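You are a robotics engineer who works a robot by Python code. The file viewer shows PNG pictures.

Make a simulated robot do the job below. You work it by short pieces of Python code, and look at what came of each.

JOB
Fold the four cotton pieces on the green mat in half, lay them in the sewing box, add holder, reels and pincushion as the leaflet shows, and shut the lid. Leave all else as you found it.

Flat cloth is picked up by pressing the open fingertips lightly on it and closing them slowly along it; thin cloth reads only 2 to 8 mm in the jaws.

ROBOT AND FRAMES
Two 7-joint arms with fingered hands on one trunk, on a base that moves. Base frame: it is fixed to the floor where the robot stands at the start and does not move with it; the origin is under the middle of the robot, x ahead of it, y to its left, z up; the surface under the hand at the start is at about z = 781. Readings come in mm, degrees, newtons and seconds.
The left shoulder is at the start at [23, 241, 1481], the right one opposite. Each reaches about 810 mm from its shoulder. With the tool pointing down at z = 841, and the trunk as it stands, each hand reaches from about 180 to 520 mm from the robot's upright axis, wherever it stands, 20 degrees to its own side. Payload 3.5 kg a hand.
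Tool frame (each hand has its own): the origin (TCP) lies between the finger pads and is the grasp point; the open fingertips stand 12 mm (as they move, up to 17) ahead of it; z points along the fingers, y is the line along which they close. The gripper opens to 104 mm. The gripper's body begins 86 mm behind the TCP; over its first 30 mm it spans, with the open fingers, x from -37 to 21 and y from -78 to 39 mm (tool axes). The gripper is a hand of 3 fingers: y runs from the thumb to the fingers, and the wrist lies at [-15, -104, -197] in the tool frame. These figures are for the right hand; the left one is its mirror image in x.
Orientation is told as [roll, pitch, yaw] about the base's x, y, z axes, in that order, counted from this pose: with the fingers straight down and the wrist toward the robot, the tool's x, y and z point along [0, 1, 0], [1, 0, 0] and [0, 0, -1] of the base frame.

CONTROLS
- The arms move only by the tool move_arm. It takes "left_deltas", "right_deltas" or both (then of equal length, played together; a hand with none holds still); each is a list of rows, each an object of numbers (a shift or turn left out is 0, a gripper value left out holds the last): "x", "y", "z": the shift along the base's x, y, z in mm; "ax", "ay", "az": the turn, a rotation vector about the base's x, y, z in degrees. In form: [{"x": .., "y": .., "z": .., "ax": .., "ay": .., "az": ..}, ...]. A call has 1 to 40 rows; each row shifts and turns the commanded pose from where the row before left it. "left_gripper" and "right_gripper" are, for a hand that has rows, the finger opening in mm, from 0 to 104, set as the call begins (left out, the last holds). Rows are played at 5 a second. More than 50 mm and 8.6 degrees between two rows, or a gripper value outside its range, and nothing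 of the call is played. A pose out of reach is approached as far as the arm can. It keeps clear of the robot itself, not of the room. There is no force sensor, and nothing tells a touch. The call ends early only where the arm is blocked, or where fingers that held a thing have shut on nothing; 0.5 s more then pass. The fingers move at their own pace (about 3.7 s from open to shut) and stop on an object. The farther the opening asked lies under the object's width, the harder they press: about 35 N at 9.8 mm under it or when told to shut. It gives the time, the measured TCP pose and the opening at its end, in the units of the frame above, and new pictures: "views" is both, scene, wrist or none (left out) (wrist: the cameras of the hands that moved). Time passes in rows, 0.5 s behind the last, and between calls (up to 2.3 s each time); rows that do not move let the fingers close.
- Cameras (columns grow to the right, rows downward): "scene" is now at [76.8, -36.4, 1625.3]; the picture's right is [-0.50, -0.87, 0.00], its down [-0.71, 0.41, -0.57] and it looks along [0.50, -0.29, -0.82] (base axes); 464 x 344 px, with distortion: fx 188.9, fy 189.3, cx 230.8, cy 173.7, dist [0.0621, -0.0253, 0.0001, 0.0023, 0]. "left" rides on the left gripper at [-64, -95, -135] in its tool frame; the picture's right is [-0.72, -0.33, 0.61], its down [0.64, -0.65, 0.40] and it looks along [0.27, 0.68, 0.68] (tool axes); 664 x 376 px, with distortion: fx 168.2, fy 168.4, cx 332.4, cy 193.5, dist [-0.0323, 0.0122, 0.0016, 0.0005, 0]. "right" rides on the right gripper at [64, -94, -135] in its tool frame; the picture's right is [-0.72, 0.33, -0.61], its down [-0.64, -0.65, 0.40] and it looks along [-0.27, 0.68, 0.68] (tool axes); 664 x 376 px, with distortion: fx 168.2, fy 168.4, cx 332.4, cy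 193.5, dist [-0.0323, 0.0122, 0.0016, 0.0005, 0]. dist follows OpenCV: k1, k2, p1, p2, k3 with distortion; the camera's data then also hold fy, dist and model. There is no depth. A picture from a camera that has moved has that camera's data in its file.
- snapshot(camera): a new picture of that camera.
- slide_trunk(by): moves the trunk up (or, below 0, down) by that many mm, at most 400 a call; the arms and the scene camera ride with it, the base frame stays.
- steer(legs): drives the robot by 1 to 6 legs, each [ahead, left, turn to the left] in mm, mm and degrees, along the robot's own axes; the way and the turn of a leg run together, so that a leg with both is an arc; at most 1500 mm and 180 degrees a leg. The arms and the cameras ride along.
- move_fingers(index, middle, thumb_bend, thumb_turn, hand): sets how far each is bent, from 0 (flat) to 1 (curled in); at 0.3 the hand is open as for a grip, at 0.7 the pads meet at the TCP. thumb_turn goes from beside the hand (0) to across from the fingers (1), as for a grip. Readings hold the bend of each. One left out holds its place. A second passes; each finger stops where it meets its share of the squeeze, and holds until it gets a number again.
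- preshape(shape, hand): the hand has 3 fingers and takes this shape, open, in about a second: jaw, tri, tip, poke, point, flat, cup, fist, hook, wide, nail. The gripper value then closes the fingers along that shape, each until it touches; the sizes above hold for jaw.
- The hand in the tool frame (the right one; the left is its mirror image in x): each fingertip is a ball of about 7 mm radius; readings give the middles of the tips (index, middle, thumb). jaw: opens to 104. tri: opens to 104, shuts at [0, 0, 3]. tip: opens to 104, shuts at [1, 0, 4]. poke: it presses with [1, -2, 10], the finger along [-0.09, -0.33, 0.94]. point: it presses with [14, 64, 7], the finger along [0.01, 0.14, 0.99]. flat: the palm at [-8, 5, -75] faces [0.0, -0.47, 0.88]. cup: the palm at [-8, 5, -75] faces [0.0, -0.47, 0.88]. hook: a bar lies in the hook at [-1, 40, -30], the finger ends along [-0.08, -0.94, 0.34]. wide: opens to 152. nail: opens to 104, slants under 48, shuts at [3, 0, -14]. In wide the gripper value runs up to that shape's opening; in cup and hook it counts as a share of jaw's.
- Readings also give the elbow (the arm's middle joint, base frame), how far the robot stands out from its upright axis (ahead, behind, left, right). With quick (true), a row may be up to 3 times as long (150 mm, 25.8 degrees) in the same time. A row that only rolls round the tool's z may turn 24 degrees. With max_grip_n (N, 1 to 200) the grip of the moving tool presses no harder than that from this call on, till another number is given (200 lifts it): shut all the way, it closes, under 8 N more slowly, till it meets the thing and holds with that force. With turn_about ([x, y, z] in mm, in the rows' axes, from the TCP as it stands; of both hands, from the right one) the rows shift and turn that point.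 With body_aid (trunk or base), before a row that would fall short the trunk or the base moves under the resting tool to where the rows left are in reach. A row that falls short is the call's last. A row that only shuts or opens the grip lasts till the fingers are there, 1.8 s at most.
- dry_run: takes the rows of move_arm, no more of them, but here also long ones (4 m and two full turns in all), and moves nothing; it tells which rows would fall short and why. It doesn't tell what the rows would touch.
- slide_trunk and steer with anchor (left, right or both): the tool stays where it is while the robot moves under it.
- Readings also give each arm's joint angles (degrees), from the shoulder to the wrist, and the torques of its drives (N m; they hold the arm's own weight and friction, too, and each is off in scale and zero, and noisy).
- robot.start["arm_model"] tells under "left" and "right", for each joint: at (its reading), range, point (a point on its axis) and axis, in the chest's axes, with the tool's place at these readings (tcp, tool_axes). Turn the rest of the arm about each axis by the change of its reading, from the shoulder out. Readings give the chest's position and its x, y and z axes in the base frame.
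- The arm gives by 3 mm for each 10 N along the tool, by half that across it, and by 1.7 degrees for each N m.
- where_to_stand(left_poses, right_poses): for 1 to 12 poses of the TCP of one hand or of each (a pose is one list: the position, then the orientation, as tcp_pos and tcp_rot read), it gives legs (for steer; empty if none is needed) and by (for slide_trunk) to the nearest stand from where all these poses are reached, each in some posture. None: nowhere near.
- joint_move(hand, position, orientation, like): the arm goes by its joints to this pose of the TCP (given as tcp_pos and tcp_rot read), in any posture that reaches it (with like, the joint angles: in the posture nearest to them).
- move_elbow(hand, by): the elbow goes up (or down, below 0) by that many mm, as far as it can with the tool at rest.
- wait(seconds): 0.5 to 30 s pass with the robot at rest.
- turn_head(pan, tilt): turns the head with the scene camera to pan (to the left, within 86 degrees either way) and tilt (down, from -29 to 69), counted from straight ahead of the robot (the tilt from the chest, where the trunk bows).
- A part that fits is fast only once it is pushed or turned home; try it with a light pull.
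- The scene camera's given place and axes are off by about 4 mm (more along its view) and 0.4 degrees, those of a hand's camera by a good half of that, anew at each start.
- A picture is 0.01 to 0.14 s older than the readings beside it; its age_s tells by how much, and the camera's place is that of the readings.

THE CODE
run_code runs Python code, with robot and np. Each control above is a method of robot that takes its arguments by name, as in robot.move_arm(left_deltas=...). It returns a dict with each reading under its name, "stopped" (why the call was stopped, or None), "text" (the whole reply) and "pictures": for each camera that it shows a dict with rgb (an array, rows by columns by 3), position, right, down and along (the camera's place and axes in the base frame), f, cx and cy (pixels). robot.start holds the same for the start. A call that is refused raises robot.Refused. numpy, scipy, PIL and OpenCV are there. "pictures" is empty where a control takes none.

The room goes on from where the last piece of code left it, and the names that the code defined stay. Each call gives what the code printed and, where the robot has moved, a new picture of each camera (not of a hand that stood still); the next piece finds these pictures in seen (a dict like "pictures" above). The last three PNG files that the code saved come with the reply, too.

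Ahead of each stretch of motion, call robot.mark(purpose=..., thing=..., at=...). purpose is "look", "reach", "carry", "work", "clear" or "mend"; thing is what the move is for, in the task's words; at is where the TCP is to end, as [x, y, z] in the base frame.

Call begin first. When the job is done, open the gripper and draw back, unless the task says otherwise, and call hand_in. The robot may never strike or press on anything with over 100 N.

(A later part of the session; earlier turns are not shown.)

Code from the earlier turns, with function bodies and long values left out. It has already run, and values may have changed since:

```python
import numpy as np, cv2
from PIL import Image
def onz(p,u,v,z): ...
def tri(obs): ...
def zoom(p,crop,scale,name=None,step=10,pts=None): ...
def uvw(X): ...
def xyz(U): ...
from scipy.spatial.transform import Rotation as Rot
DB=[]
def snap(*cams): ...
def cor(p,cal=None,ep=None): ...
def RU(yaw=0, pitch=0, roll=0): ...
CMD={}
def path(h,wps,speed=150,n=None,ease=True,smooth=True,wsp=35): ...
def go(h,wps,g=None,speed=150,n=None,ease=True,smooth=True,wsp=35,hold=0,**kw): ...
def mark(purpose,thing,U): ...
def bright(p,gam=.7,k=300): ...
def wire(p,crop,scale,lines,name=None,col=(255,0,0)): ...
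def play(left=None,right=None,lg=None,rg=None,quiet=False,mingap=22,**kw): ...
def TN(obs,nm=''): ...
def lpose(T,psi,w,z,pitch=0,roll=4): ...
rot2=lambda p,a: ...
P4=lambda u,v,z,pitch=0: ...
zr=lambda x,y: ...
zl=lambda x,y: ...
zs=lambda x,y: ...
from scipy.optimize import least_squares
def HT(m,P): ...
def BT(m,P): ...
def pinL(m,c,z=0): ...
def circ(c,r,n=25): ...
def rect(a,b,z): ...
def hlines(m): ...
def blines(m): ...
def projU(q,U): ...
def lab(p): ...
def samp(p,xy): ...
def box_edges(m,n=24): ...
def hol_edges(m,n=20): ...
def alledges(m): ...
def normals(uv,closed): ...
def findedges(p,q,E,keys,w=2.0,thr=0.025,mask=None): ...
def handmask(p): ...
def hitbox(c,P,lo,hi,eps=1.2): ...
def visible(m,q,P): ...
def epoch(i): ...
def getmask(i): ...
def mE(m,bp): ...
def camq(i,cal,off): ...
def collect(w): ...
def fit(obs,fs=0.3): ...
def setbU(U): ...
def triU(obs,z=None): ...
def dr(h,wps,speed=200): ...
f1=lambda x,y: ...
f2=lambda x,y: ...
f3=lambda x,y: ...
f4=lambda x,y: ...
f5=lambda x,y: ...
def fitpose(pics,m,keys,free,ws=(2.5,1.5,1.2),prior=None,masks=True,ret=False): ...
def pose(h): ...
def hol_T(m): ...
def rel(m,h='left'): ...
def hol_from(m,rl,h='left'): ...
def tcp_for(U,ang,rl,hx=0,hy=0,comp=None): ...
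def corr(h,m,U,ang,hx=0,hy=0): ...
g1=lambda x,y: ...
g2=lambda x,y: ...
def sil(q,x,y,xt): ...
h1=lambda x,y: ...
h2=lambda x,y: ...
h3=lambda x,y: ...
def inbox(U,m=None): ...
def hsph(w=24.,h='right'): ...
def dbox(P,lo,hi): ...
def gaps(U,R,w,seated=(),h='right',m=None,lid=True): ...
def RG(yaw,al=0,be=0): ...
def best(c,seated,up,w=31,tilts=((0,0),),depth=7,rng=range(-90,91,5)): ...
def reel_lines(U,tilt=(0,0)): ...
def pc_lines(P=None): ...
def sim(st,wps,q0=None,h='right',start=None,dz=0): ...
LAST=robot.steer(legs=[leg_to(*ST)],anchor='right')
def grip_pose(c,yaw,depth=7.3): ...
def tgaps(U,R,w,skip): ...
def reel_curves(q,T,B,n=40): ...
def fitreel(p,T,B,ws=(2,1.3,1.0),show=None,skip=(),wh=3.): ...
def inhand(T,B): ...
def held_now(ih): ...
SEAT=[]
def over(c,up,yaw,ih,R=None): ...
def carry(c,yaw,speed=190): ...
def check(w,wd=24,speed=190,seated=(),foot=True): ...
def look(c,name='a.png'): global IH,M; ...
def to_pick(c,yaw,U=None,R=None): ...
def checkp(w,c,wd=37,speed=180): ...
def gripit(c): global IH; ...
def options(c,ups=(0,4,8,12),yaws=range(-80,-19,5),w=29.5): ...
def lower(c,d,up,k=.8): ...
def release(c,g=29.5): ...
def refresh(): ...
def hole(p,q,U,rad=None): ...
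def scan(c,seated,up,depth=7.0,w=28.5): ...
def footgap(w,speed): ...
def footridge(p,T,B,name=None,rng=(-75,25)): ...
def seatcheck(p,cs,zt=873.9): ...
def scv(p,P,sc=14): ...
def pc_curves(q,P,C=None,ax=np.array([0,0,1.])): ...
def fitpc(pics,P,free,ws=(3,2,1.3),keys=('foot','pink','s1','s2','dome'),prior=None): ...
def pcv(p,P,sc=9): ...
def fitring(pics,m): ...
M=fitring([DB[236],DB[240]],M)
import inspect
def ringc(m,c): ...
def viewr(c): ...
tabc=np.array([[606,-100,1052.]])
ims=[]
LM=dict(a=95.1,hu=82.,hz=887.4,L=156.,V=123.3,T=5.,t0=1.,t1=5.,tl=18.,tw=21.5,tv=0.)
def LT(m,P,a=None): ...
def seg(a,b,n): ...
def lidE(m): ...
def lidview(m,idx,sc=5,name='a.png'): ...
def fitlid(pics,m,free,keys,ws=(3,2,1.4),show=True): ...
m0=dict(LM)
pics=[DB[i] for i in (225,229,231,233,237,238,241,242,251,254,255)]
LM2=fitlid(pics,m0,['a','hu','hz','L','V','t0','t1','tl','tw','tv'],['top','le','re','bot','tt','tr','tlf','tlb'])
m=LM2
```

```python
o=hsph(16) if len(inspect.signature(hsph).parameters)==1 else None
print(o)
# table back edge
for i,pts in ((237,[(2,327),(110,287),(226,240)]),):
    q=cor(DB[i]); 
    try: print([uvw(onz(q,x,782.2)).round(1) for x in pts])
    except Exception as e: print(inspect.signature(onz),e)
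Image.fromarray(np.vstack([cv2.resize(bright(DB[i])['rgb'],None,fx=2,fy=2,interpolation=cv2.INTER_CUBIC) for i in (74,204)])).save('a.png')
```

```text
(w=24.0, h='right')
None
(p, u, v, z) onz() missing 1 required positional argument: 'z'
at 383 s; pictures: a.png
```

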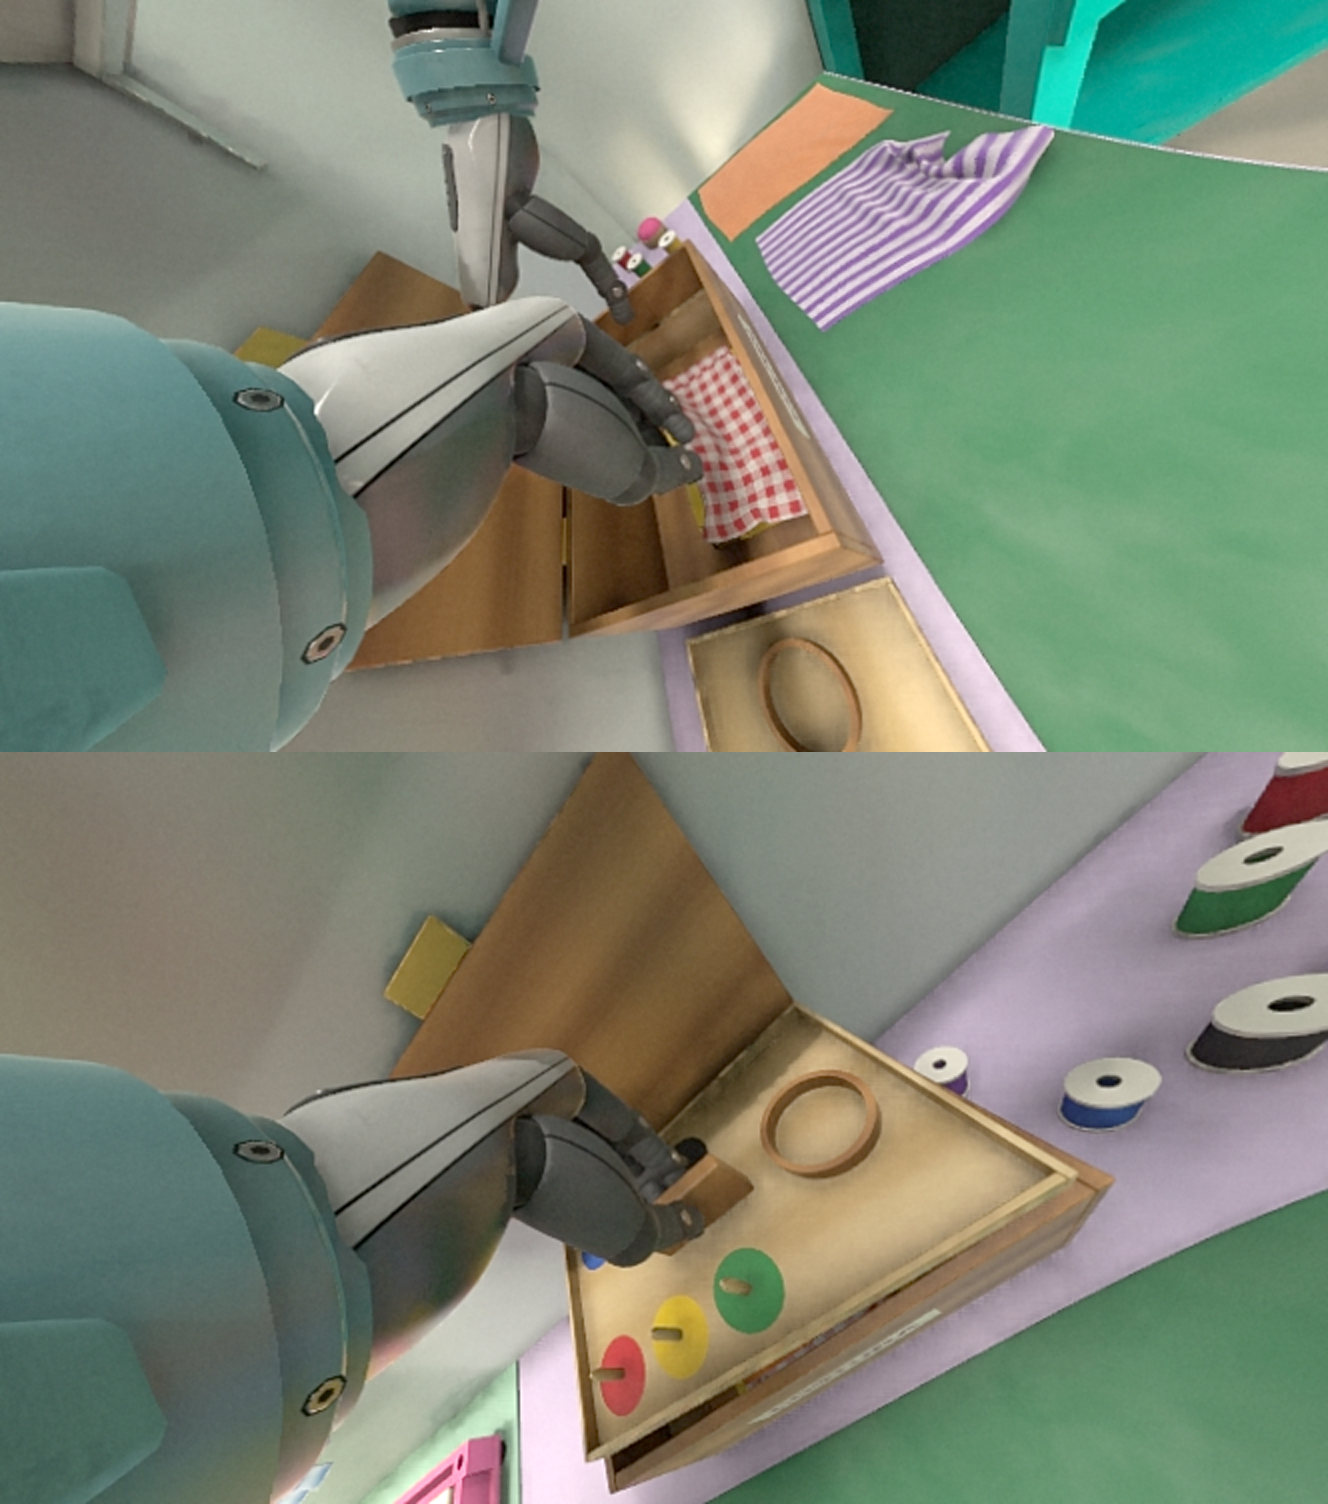

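```python
q=cor(DB[237]); print('table back edge',[uvw(onz(q,*x,782.2)).round(1) for x in [(2,327),(110,287),(226,240)]])
q=cor(DB[204]); print([uvw(onz(q,*x,782.2)).round(1) for x in [(600,1),(520,77),(440,144)]])
q=cor(DB[256]); print([uvw(onz(q,*x,782.2)).round(1) for x in [(343,180),(380,142),(418,104)]])
# true hinge model
HU,HZ=80.6,884.6
def LP(s,t,a,v=-1.):
    a=np.radians(a); return BT(M,[HU-s*np.cos(a)+t*np.sin(a),v,HZ+s*np.sin(a)+t*np.cos(a)])[0]
def inlid(U,a):
    U=np.atleast_2d(U); R=Rot.from_euler('z',M['ba'],degrees=True).as_matrix(); B=(U-[M['bu'],M['bv'],0])@R
    a=np.radians(a); du=B[:,0]-HU; dz=B[:,2]-HZ
    return np.c_[-du*np.cos(a)+dz*np.sin(a),B[:,1],du*np.sin(a)+dz*np.cos(a)]
def boxd(P,lo,hi):
    c=(np.array(lo)+hi)/2; h=(np.array(hi)-lo)/2; d=abs(P-c)-h
    return np.linalg.norm(np.maximum(d,0),axis=1)+np.minimum(d.max(1),0)
def lidgaps(U,R,w,a):
    S=hsph(w); P=np.array([U+uvw(R@s[:3]) for s in S]); r=S[:,3]; L=inlid(P,a)
    d=np.minimum(boxd(L,[2.6,-123.3,0],[158.6,123.3,5.5]),boxd(L,[158.6,-23,.5],[176.1,21,5]))-r
    Rb=Rot.from_euler('z',M['ba'],degrees=True).as_matrix(); B=(P-[M['bu'],M['bv'],0])@Rb
    return dict(fing=d[:34].min(),thumb=d[34:45].min(),rest=d[45:].min(),wall=(613-P[:,0]-r).min(),shelf=(boxd(P,[467,-285,1167],[620,174,1200])-r).min(),box=(boxd(B,[-78,-123.3,782],[78,123.3,884.5])-r).min(),table=(P[:,2]-r-784).min())
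print('tab tip',LP(176.1,.5,95.2).round(1),LP(176.1,5,95.2).round(1))
def FT(w): return np.array([-2.7,17.8+(w-21.6)/2,4.3])
def TT(w): return np.array([0,-19.3-(w-21.6)/2,2.9])
for ph in (45,50,55,60,65):
    R=RU(1.8,ph); U=np.array([604.5,-100,1066])-uvw(R@FT(16)); g=lidgaps(U,R,16,95.2)
    U2=LP(169,-8,0)-uvw(R@TT(16)); g2=lidgaps(U2,R,16,0)
    print(ph,U.round(),{k:round(float(v)) for k,v in g.items()},'\n  ',U2.round(),{k:round(float(v)) for k,v in g2.items()})
    print('   ',dr('right',[([500,-140,990],RU(-5,ph/2)),(U,R)],300)); print('   ',dr('right',[([500,-140,990],RU(-5,ph/2)),(U,R),([480,-100,1020],R),(U2,R)],300))
```

```text
table back edge [array([600.6, 152.8, 782.2]), array([599.4, 112.8, 782.2]), array([603.3,  17.2, 782.2])]
[array([ 617.7, -502.9,  782.2]), array([ 605.4, -403.1,  782.2]), array([ 607.5, -270.4,  782.2])]
[array([596.5, 260.6, 782.2]), array([598.4, 137.3, 782.2]), array([598. ,  25.1, 782.2])]
tab tip [ 605.7 -100.1 1059.9] [ 610.2 -100.  1059.5]
45 [ 591.  -98. 1058.] {'fing': -1, 'thumb': 16, 'rest': 63, 'wall': 1, 'shelf': -1, 'box': 153, 'table': 254} 
   [ 430. -106.  890.] {'fing': 1, 'thumb': -2, 'rest': 34, 'wall': 162, 'shelf': 191, 'box': 3, 'table': 86}
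    (['every row is in reach'], ('post', 89, 136), array([ 175., -298., 1053.]), array([ 27.,  30., -36., 111., -21., -51.,  57.]))
    (['every row is in reach'], ('post', 37, 55), array([   5., -298., 1021.]), array([-10.,  29., -33., 110., -71., -38.,  92.]))
50 [ 591.  -98. 1057.] {'fing': -1, 'thumb': 13, 'rest': 63, 'wall': 1, 'shelf': 6, 'box': 151, 'table': 252} 
   [ 429. -106.  891.] {'fing': 3, 'thumb': -1, 'rest': 35, 'wall': 164, 'shelf': 199, 'box': 3, 'table': 86}
    (['every row is in reach'], ('post', 83, 132), array([ 163., -294., 1044.]), array([ 24.,  29., -35., 109., -31., -46.,  62.]))
    (['every row is in reach'], ('post', 41, 61), array([-1.000e+00, -2.920e+02,  1.018e+03]), array([-11.,  28., -33., 107., -85., -38., 104.]))
55 [ 592.  -98. 1056.] {'fing': -1, 'thumb': 11, 'rest': 62, 'wall': 1, 'shelf': 13, 'box': 149, 'table': 250} 
   [ 427. -106.  892.] {'fing': 5, 'thumb': 0, 'rest': 36, 'wall': 166, 'shelf': 207, 'box': 3, 'table': 85}
    (['every row is in reach'], ('post', 76, 128), array([ 152., -287., 1035.]), array([ 22.,  28., -34., 107., -41., -40.,  69.]))
    (['every row is in reach'], ('post', 52, 62), array([ 1.000e+00, -2.910e+02,  1.018e+03]), array([-10.,  28., -35., 103., -97., -41., 115.]))
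60 [ 593.  -98. 1055.] {'fing': -1, 'thumb': 9, 'rest': 62, 'wall': 1, 'shelf': 21, 'box': 134, 'table': 232} 
   [ 426. -106.  892.] {'fing': 6, 'thumb': 0, 'rest': 37, 'wall': 168, 'shelf': 216, 'box': 3, 'table': 69}
    (['every row is in reach'], ('post', 70, 128), array([ 142., -277., 1027.]), array([ 19.,  25., -32., 104., -54., -35.,  78.]))
    (['every row is in reach'], ('post', 57, 62), array([   8., -291., 1017.]), array([  -9.,   28.,  -38.,   98., -106.,  -47.,  124.]))
65 [ 594.  -98. 1054.] {'fing': -1, 'thumb': 6, 'rest': 60, 'wall': 1, 'shelf': 29, 'box': 119, 'table': 211} 
   [ 425. -106.  893.] {'fing': 7, 'thumb': 1, 'rest': 38, 'wall': 171, 'shelf': 223, 'box': 3, 'table': 50}
    (['every row is in reach'], ('post', 65, 131), array([ 134., -266., 1020.]), array([ 17.,  23., -30., 101., -70., -32.,  90.]))
    (['every row is in reach'], ('post', 54, 63), array([  17., -290., 1015.]), array([  -7.,   28.,  -41.,   93., -112.,  -53.,  131.]))
at 383 s; pictures: scene
```

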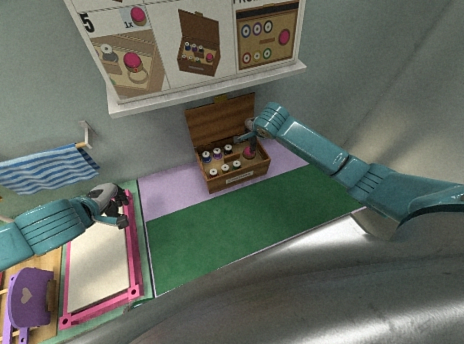

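```python
RLd=RU(1.8,60); WL=13
Uh=np.array([602.0,-100,1072.5])-uvw(RLd@FT(WL))
w=[([510,-160,935],RU(-10,12)),([535,-132,995],RU(-4,35)),([566,-106,1050],RU(1,55)),(Uh,RLd)]
ps=path('right',w,150,None,True,True,35)
for k,(P,R) in enumerate(ps):
    U=uvw(P); wd=max(WL,48-28*0.2*k); g=lidgaps(U,R,wd,95.2); g2=gaps(U,R,wd,SEAT); n=min(g2,key=g2.get)
    print(U.round(),round(wd),{k:round(float(v)) for k,v in g.items()},n,round(g2[n]))
print(dr('right',w,150))
```

```text
[ 507. -171.  915.] 48 {'fing': 38, 'thumb': 111, 'rest': 59, 'wall': 53, 'shelf': 42, 'box': 20, 'table': 120} right 34
[ 508. -167.  922.] 42 {'fing': 41, 'thumb': 107, 'rest': 65, 'wall': 56, 'shelf': 50, 'box': 25, 'table': 125} lid 42
[ 510. -160.  934.] 37 {'fing': 46, 'thumb': 103, 'rest': 74, 'wall': 60, 'shelf': 58, 'box': 35, 'table': 135} lid 47
[ 514. -153.  949.] 31 {'fing': 47, 'thumb': 96, 'rest': 82, 'wall': 62, 'shelf': 63, 'box': 48, 'table': 148} lid 48
[ 521. -145.  966.] 26 {'fing': 46, 'thumb': 86, 'rest': 87, 'wall': 59, 'shelf': 65, 'box': 63, 'table': 164} lid 47
[ 530. -137.  984.] 20 {'fing': 43, 'thumb': 76, 'rest': 91, 'wall': 55, 'shelf': 57, 'box': 80, 'table': 181} lid 44
[ 538. -129. 1001.] 14 {'fing': 41, 'thumb': 65, 'rest': 93, 'wall': 51, 'shelf': 48, 'box': 98, 'table': 199} lid 42
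[ 546. -121. 1020.] 13 {'fing': 36, 'thumb': 56, 'rest': 97, 'wall': 46, 'shelf': 36, 'box': 116, 'table': 217} shelf 36
[ 556. -113. 1038.] 13 {'fing': 29, 'thumb': 46, 'rest': 96, 'wall': 38, 'shelf': 25, 'box': 133, 'table': 234} shelf 25
[ 570. -104. 1053.] 13 {'fing': 18, 'thumb': 32, 'rest': 84, 'wall': 25, 'shelf': 18, 'box': 145, 'table': 243} shelf 18
[ 586.  -99. 1061.] 13 {'fing': 7, 'thumb': 17, 'rest': 69, 'wall': 9, 'shelf': 14, 'box': 142, 'table': 241} wall 8
[ 591.  -98. 1063.] 13 {'fing': 6, 'thumb': 11, 'rest': 64, 'wall': 4, 'shelf': 13, 'box': 142, 'table': 239} wall 3
(['every row is in reach'], ('post', 92, 127), array([ 142., -278., 1028.]), array([ 19.,  26., -32., 106., -52., -36.,  76.]))
at 383 s; pictures: scene
```

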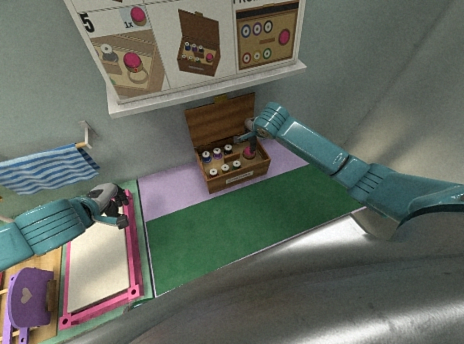

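```python
sh=[np.array([[470,174,1167],[470,-285,1167],[613,-285,1167],[613,174,1167],[470,174,1167.]])]
Image.fromarray(np.vstack([wire(DB[254],(464,0,664,130),5,sh),wire(DB[74],(0,0,200,130),5,sh),wire(DB[255],(100,50,320,130),5,sh)[:,:1000]])).save('a.png')
```

```text
at 383 s; pictures: a.png
```

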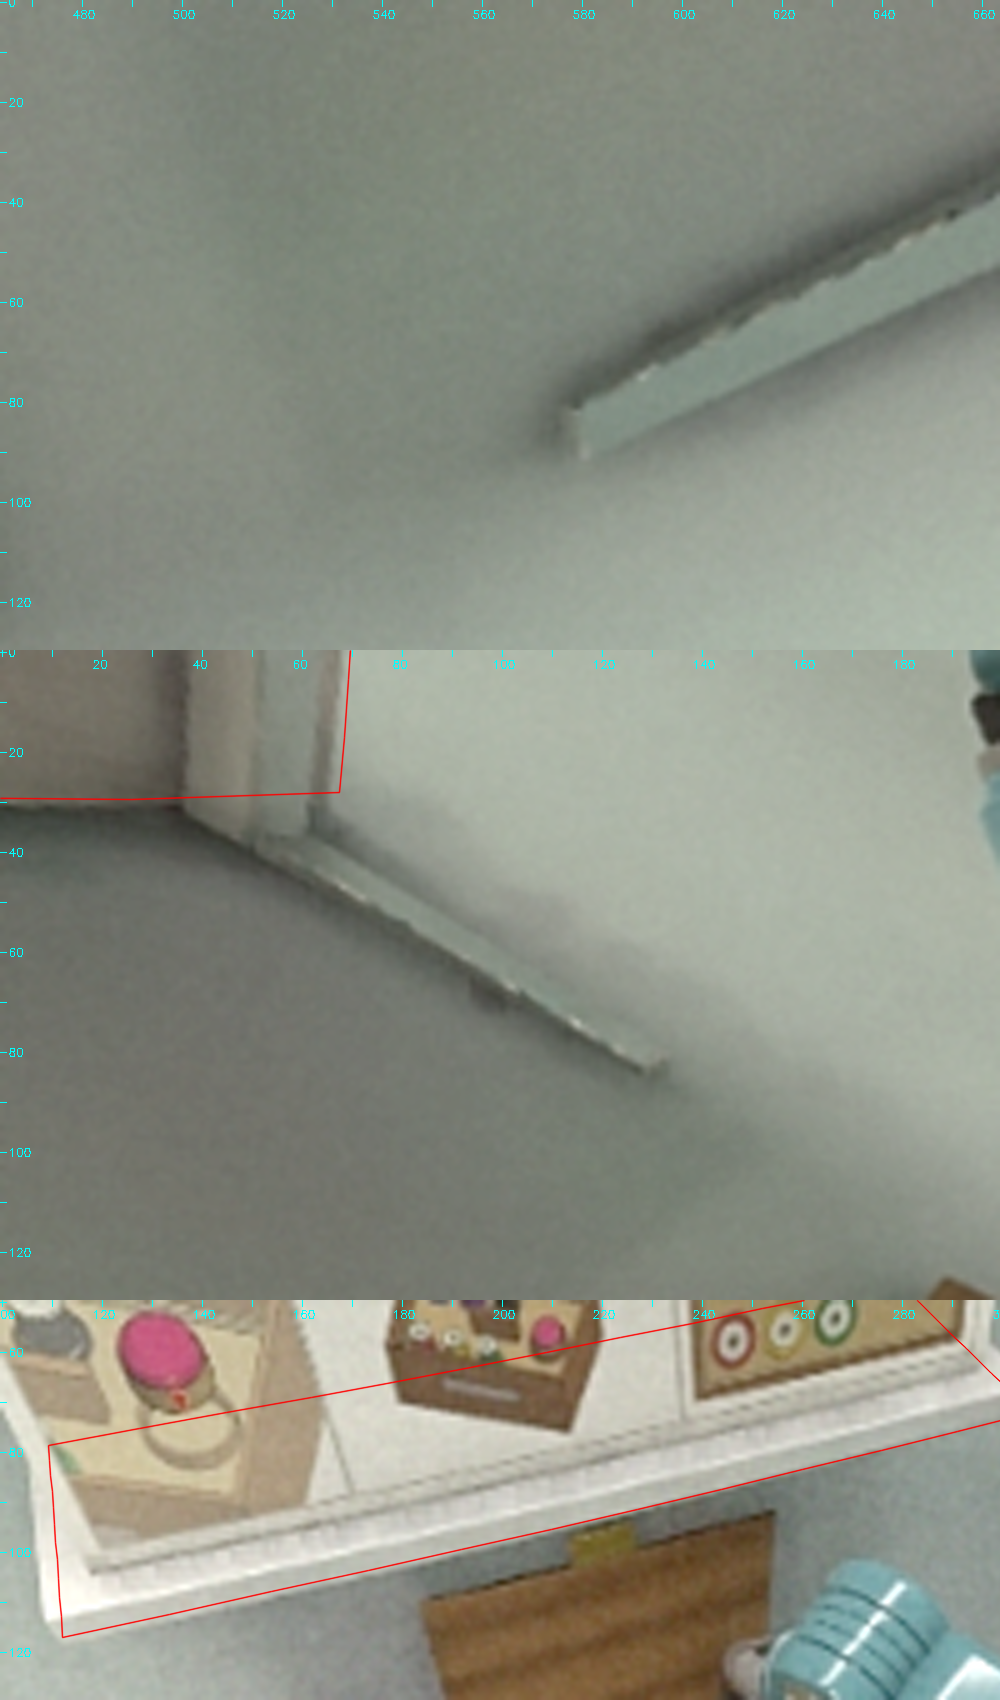

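```python
ims=[]
for i,c_ in ((254,(579,86)),(237,(550,22)),(233,(562,14)),(74,(130,83))):
    x0=c_[0]-20; y0=max(0,c_[1]-20); ims.append(zoom(bright(DB[i]),(x0,y0,x0+40,y0+40),9,step=5))
Image.fromarray(np.hstack(ims)).save('a.png')
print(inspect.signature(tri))
try:
    TN([(cor(DB[254]),579.5,86),(cor(DB[237]),550,23),(cor(DB[233]),562,15),(cor(DB[74]),131,83)],'bracket foot')
except Exception as e:
    print(e); TN([(cor(DB[254]),(579.5,86)),(cor(DB[237]),(550,23)),(cor(DB[233]),(562,15)),(cor(DB[74]),(131,83))],'bracket foot')
```

```text
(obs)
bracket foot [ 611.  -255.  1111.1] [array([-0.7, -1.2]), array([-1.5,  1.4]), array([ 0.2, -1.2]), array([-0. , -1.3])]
at 383 s; pictures: a.png
```

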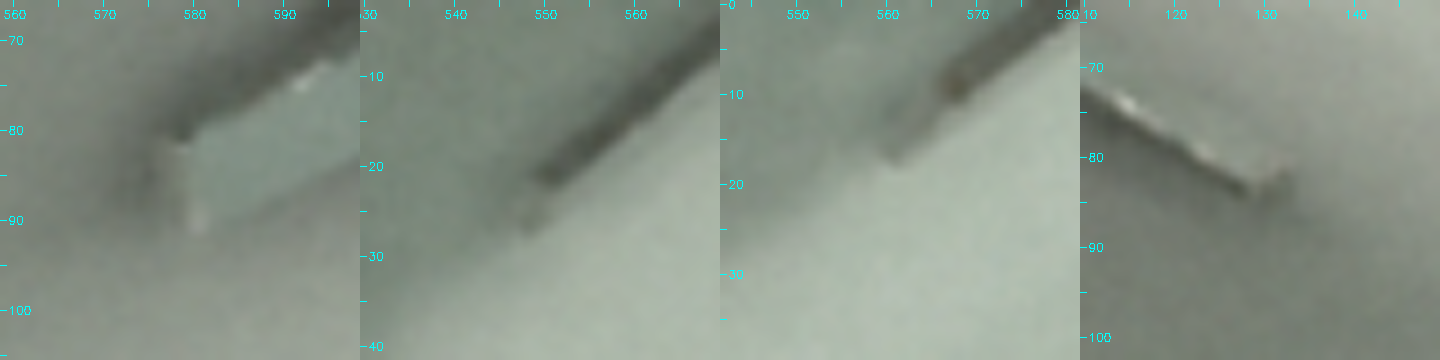

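```python
RLd=RU(1.8,63)
Uh=np.array([601.5,-100,1072.5])-uvw(RLd@FT(WL))
w=[([510,-160,935],RU(-10,12)),([535,-132,993],RU(-4,37)),([565,-106,1047],RU(1,58)),(Uh,RLd)]
ps=path('right',w,130,None,True,True,30); mn={}
for k,(P,R) in enumerate(ps):
    U=uvw(P); wd=max(WL,48-28*0.2*k); g=lidgaps(U,R,wd,95.2)
    for k_,v_ in g.items(): mn[k_]=min(mn.get(k_,999),round(float(v_)))
print(len(ps),mn,dr('right',w,150))
Uc=np.array([605,-100,1064.8])-uvw(RLd@FT(WL))
mark('reach','lid of the sewing box',Uc)
r=play(right=ps,rg=WL)
p=snap('right'); s=snap('scene')
def tipsU(rd=None):
    rd=rd or LAST; P_,R_=pose('right'); return np.array([uvw(P_+R_@np.array(t)) for t in rd['right_fingertips']])
print(tipsU(p['rd']).round(1))
Image.fromarray(wire(p,(260,150,400,290),7,list(lidE(LM2).values()))).save('a.png')
Image.fromarray(zoom(s,(175,80,295,200),7)).save('b.png')
```

```text
14 {'fing': 6, 'thumb': 10, 'rest': 58, 'wall': 4, 'shelf': 18, 'box': 19, 'table': 120} (['every row is in reach'], ('post', 88, 128), array([ 137., -272., 1023.]), array([ 18.,  24., -31., 104., -61., -34.,  82.]))
t=385.8 right: U=[ 588.9  -97.7 1062.5] err=[-2.6 -0.1  0.1] rot_err=[ 0.  -0.1  0. ] w=11.3 elbowU=[ 135. -272. 1022.] tips=[[6.4, 10.4, 2.8], [-11.2, 10.3, 3.3], [-0.5, -13.5, 3.2]] tq=[9.65, 0.66, 3.88, 4.65, -0.55, 0.52, 0.16] q=[17.5, 24.1, -30.4, 104.4, -60.9, -33.6, 82.2] stop=None
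Traceback (most recent call last):
  File "code253", line 15, in <module>
    print(tipsU(p['rd']).round(1))
          ~~~~~^^^^^^^^^
  File "code253", line 14, in tipsU
    rd=rd or LAST; P_,R_=pose('right'); return np.array([uvw(P_+R_@np.array(t)) for t in rd['right_fingertips']])
                                                                                         ~~^^^^^^^^^^^^^^^^^^^^
KeyError: 'right_fingertips'
at 386 s; pictures: scene, right
```

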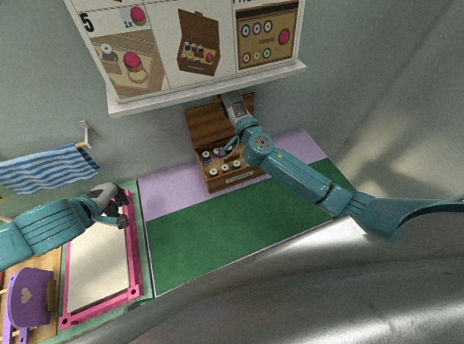

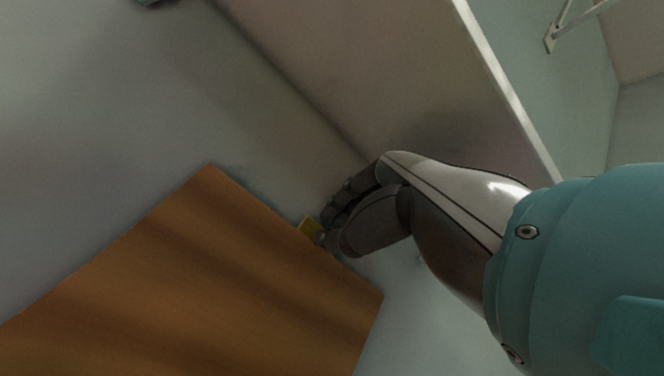

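```python
print(p['rd'].keys()); print(type(LAST), [k for k in LAST.keys()][:40] if isinstance(LAST,dict) else None)
print(pose('right')[0], uvw(pose('right')[0]), uvw(CMD['right'][0]))
def tipsU():
    P_,R_=pose('right'); return np.array([uvw(P_+R_@np.array(t)) for t in LAST['right_fingertips']])
print(tipsU().round(1))
Image.fromarray(np.hstack([wire(p,(280,185,360,265),9,list(lidE(LM2).values())),zoom(bright(p),(280,185,360,265),9)])).save('a.png')
Image.fromarray(zoom(s,(175,80,295,200),7)).save('b.png')
LM3=fitlid([p],LM2,['a'],['top','le','re'])
print(r['text'])
```

```text
dict_keys(['stopped', 'taken'])
<class 'dict'> ['stopped', 'text', 'time', 'left_tcp_pos', 'left_tcp_rot', 'left_width', 'left_shape', 'left_bend', 'left_fingertips', 'left_joint angles', 'left_joint torques', 'left_elbow', 'right_tcp_pos', 'right_tcp_rot', 'right_width', 'right_shape', 'right_bend', 'right_fingertips', 'right_joint angles', 'right_joint torques', 'right_elbow', "right joints allow a turn about the tool's z of", 'trunk travel left (down, up)', 'robot x, y, heading', 'stands out', 'chest position', 'chest axes', 'head pan, tilt', 'pictures']
[ 592.    76.7 1062.5] [ 588.90188136  -97.68041833 1062.5       ] [ 591.45990591  -97.61418972 1062.42357107]
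[[ 595.9  -91.1 1070.5]
 [ 596.9 -108.6 1070.2]
 [ 585.7  -98.3 1049. ]]
{'a': 96.2} [(35, 0.29)]
time: 385.8
left_tcp_pos: [299.0, 368.8, 930.9]
left_tcp_rot: [0.2, -0.3, 11.8]
left_width: 25.7
left_shape: jaw
left_bend: [0.6, 0.6, 0.6, 1.0]
left_fingertips: [[-6.2, 19.2, 3.9], [11.4, 19.4, 4.4], [0.0, -20.6, 2.4]]
left_joint angles: [60.0, 53.5, -87.5, 127.4, 22.2, -71.7, 77.1]
left_joint torques: [8.29, 2.21, 5.19, 2.5, -0.54, 0.19, 0.01]
left_elbow: [23.0, 578.0, 1177.0]
right_tcp_pos: [592.0, 76.7, 1062.5]
right_tcp_rot: [0.0, -63.1, 18.6]
right_width: 11.3
right_shape: jaw
right_bend: [0.69, 0.68, 0.66, 1.0]
right_fingertips: [[6.4, 10.4, 2.8], [-11.2, 10.3, 3.3], [-0.5, -13.5, 3.2]]
right_joint angles: [17.5, 24.1, -30.4, 104.4, -60.9, -33.6, 82.2]
right_joint torques: [9.65, 0.66, 3.88, 4.65, -0.55, 0.52, 0.16]
right_elbow: [208.0, -221.0, 1022.0]
right joints allow a turn about the tool's z of: [60.0, -120.0]
trunk travel left (down, up): [-385.0, 369.0]
robot x, y, heading: [-29.4, 65.1, 18.6]
stands out: [610.0, 240.0, 530.0, 420.0]
chest position: [-8.3, 76.3, 1290.7]
chest axes: [[0.9459, 0.3169, -0.069], [-0.3177, 0.9482, 0.0002], [0.0655, 0.0217, 0.9976]]
head pan, tilt: [-21.9, 57.9]
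at 386 s; pictures: a.png, b.png
```

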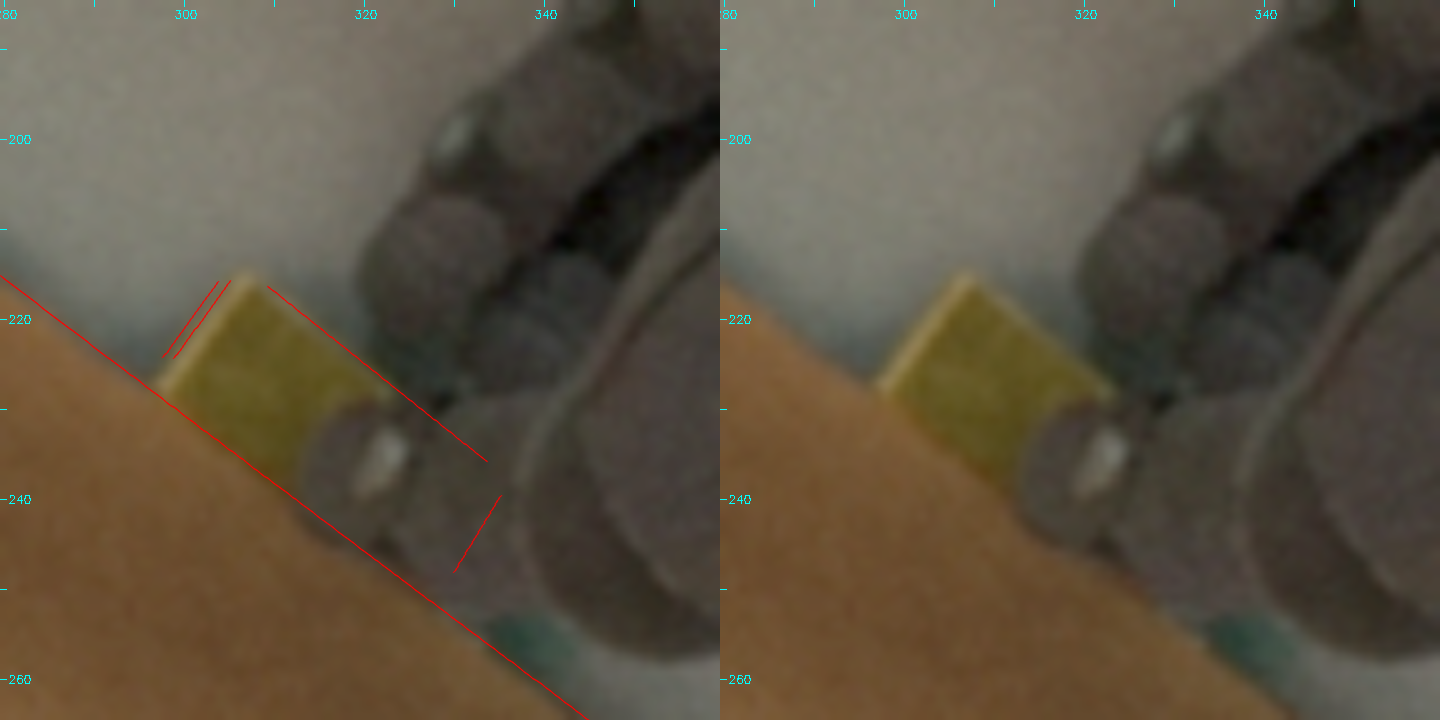

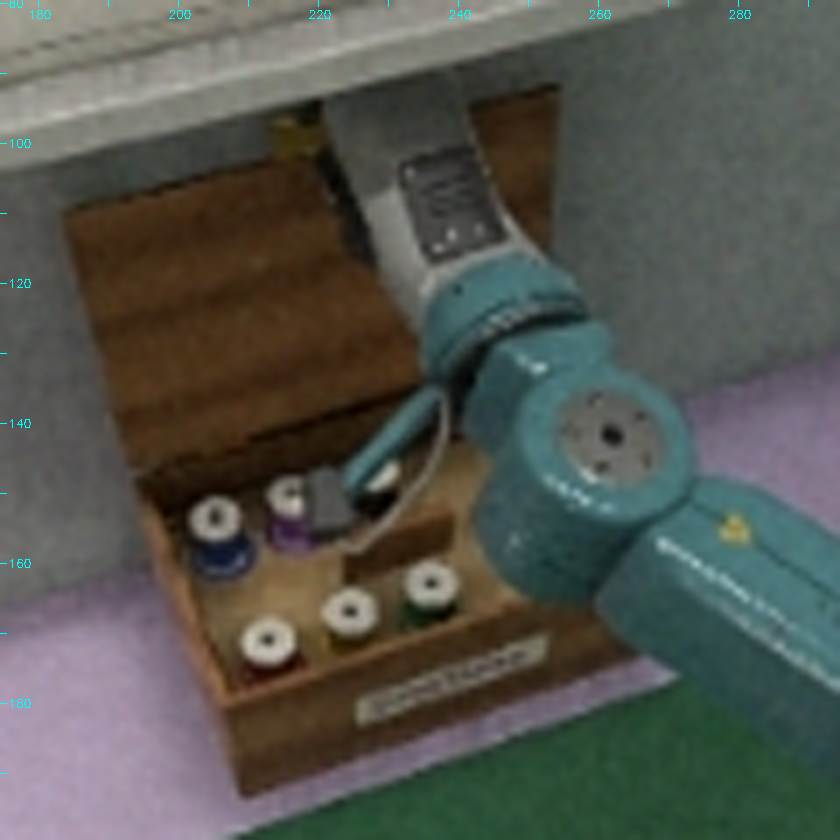

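```python
def tcp_from_cam(p):
    Rc=np.array([p['right'],p['down'],p['along']])
    ref=DB[254]
    return Rc
# camera offset in the tool from an earlier settled picture
P0=xyz([506.6,-172.,913.]); 
cam_tool=np.array([64,-94,-135.])
def tool_of(p):
    Rc=np.array([p['right'],p['down'],p['along']]); A=np.array([[-0.72,0.33,-0.61],[-0.64,-0.65,0.40],[-0.27,0.68,0.68]]); u_,_,vt=np.linalg.svd(A); A=u_@vt
    R=Rc.T@A; return np.array(p['position'])-R@cam_tool,R
for i in (250,251,253,254,len(DB)-2):
    P_,R_=tool_of(DB[i]); print(i,DB[i]['cam'],uvw(P_).round(1))
print(uvw(tool_of(seen['right'])[0]).round(1) if 'right' in seen else None, uvw(tool_of(p)[0]).round(1))
T=tipsU(); q=cor(p); im=zoom(bright(p),(280,185,360,265),10)
for t in T:
    x=projU(q,t[None])[0]; d=(xyz(t)-q['position'])@q['along']; cv2.circle(im,(int((x[0]-280+.5)*10),int((x[1]-185+.5)*10)),int(7*168/d*10),(255,0,0),1)
Image.fromarray(im).save('a.png')
# tab corner from this view plus earlier ones
TN([(cor(p),306.8,214.6),(cor(DB[241]),472.6,31.2),(cor(DB[229]),456.3,22.0),(cor(DB[204]),191.5,122.0)],'tab front left top')
TN([(cor(p),209.5,162.5),(cor(DB[255]),183.7,110)],'lid left corner')
```

```text
250 right [ 485.2 -444.6  802.1]
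251 right [ 513.  -172.8  883.5]
253 right [ 512.8 -174.5  866.1]
254 right [ 507.2 -170.7  914.3]
257 right [ 588.7  -96.4 1063.4]
[ 588.7  -96.4 1063.4] [ 588.7  -96.4 1063.4]
tab front left top [ 605.3  -78.4 1060.2] [array([0.9, 0.7]), array([-1.7, -1. ]), array([0.1, 0.9]), array([-1. ,  0.8])]
lid left corner [ 602.1   22.7 1042.3] [array([0.9, 0.3]), array([-0.1,  0.2])]
at 386 s; pictures: a.png
```

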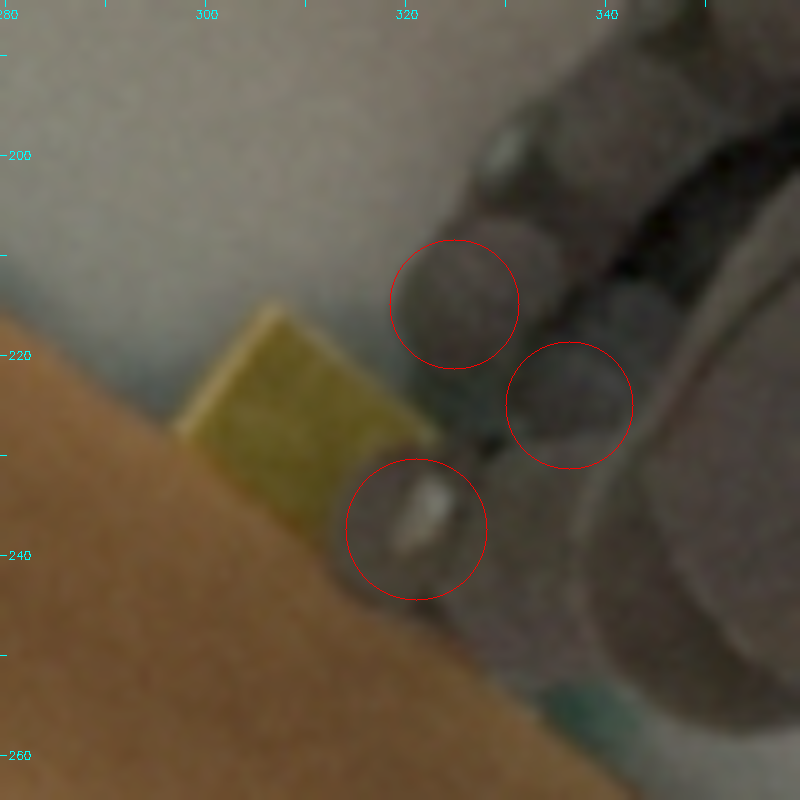

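```python
U1=np.array([604.3,-100,1070.0])-uvw(RLd@FT(17))
print(U1, uvw(CMD['right'][0]))
r=go('right',[(U1,RLd)],g=18,n=3)
print(tipsU().round(1))
p=snap('right'); print(uvw(tool_of(p)[0]).round(1))
Image.fromarray(np.hstack([wire(p,(280,185,360,265),9,list(lidE(LM2).values())),zoom(bright(p),(280,185,360,265),9)])).save('a.png')
```

```text
[ 593.35237294  -97.6427101  1058.14155802] [ 591.45990591  -97.61418972 1062.42357107]
t=386.9 right: U=[ 586.9  -97.2 1058.9] err=[-6.5  0.5  0.8] rot_err=[ 0.  -0.4  0. ] w=18.3 elbowU=[ 133. -270. 1020.] tips=[[6.4, 15.1, 2.8], [-10.5, 14.7, 3.3], [0.2, -16.8, 2.9]] tq=[12.49, 0.65, 5.06, 3.95, -0.54, 0.35, 0.16] q=[16.9, 23.7, -30.2, 103.9, -62.8, -33.1, 83.5] stop=None
[[ 595.9  -90.5 1071.1]
 [ 596.7 -107.4 1070.6]
 [ 581.9  -97.1 1042.6]]
[ 586.9  -95.8 1059.8]
at 387 s; pictures: scene, right, a.png
```

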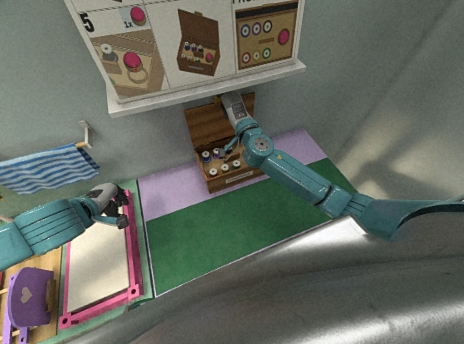

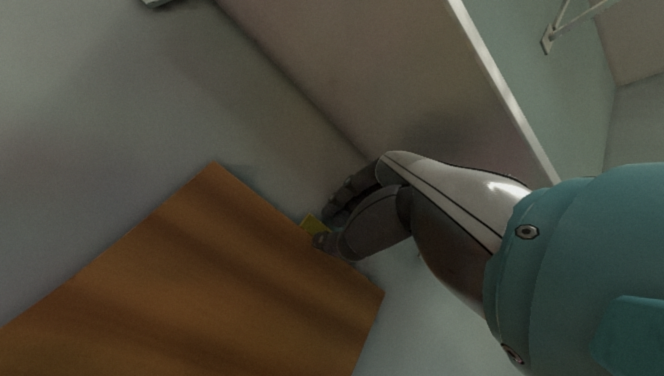

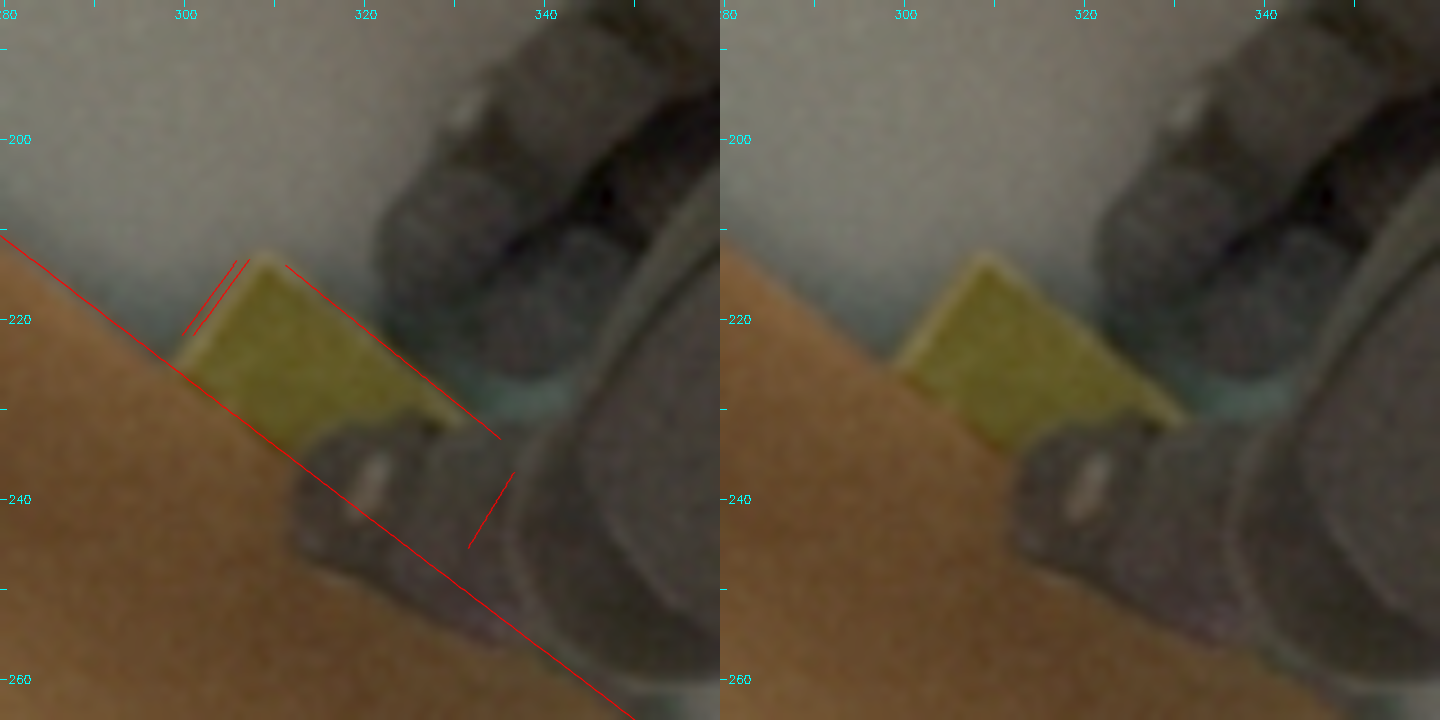

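```python
pA=p; TA=tipsU()
Ub=uvw(CMD['right'][0])+[-8.5,0,0]
mark('mend','lid of the sewing box',Ub)
r=go('right',[(Ub,RLd)],n=2)
print(tipsU().round(1))
p=snap('right'); s=snap('scene'); print(uvw(tool_of(p)[0]).round(1))
for pp_ in (DB[257],pA,p): fitlid([pp_],LM2,['a'],['top','le','re'])
Image.fromarray(cv2.resize(bright(p)['rgb'],None,fx=2.4,fy=2.4,interpolation=cv2.INTER_CUBIC)).save('b.png')
Image.fromarray(np.hstack([wire(p,(280,185,360,265),9,list(lidE(LM2).values())),zoom(bright(p),(280,185,360,265),9)])).save('a.png')
```

```text
t=387.8 right: U=[ 582.4  -96.5 1057.4] err=[-2.5  1.1 -0.7] rot_err=[ 0.1 -0.1  0.1] w=17.8 elbowU=[ 128. -271. 1019.] tips=[[5.5, 20.2, 5.1], [-10.5, 19.8, 6.3], [0.2, -16.8, 2.9]] tq=[10.98, 1.88, 4.3, 5.22, -0.54, 0.23, 0.05] q=[15.9, 24.0, -30.1, 105.1, -62.4, -33.5, 83.0] stop=None
[[ 595.9  -90.6 1073.1]
 [ 597.3 -106.6 1072.2]
 [ 577.3  -96.5 1041.1]]
[ 582.3  -95.2 1058.3]
{'a': 96.2} [(35, 0.29)]
{'a': 96.7} [(17, 0.31)]
{'a': 96.3} [(39, 0.4)]
at 388 s; pictures: scene, right, b.png, a.png
```

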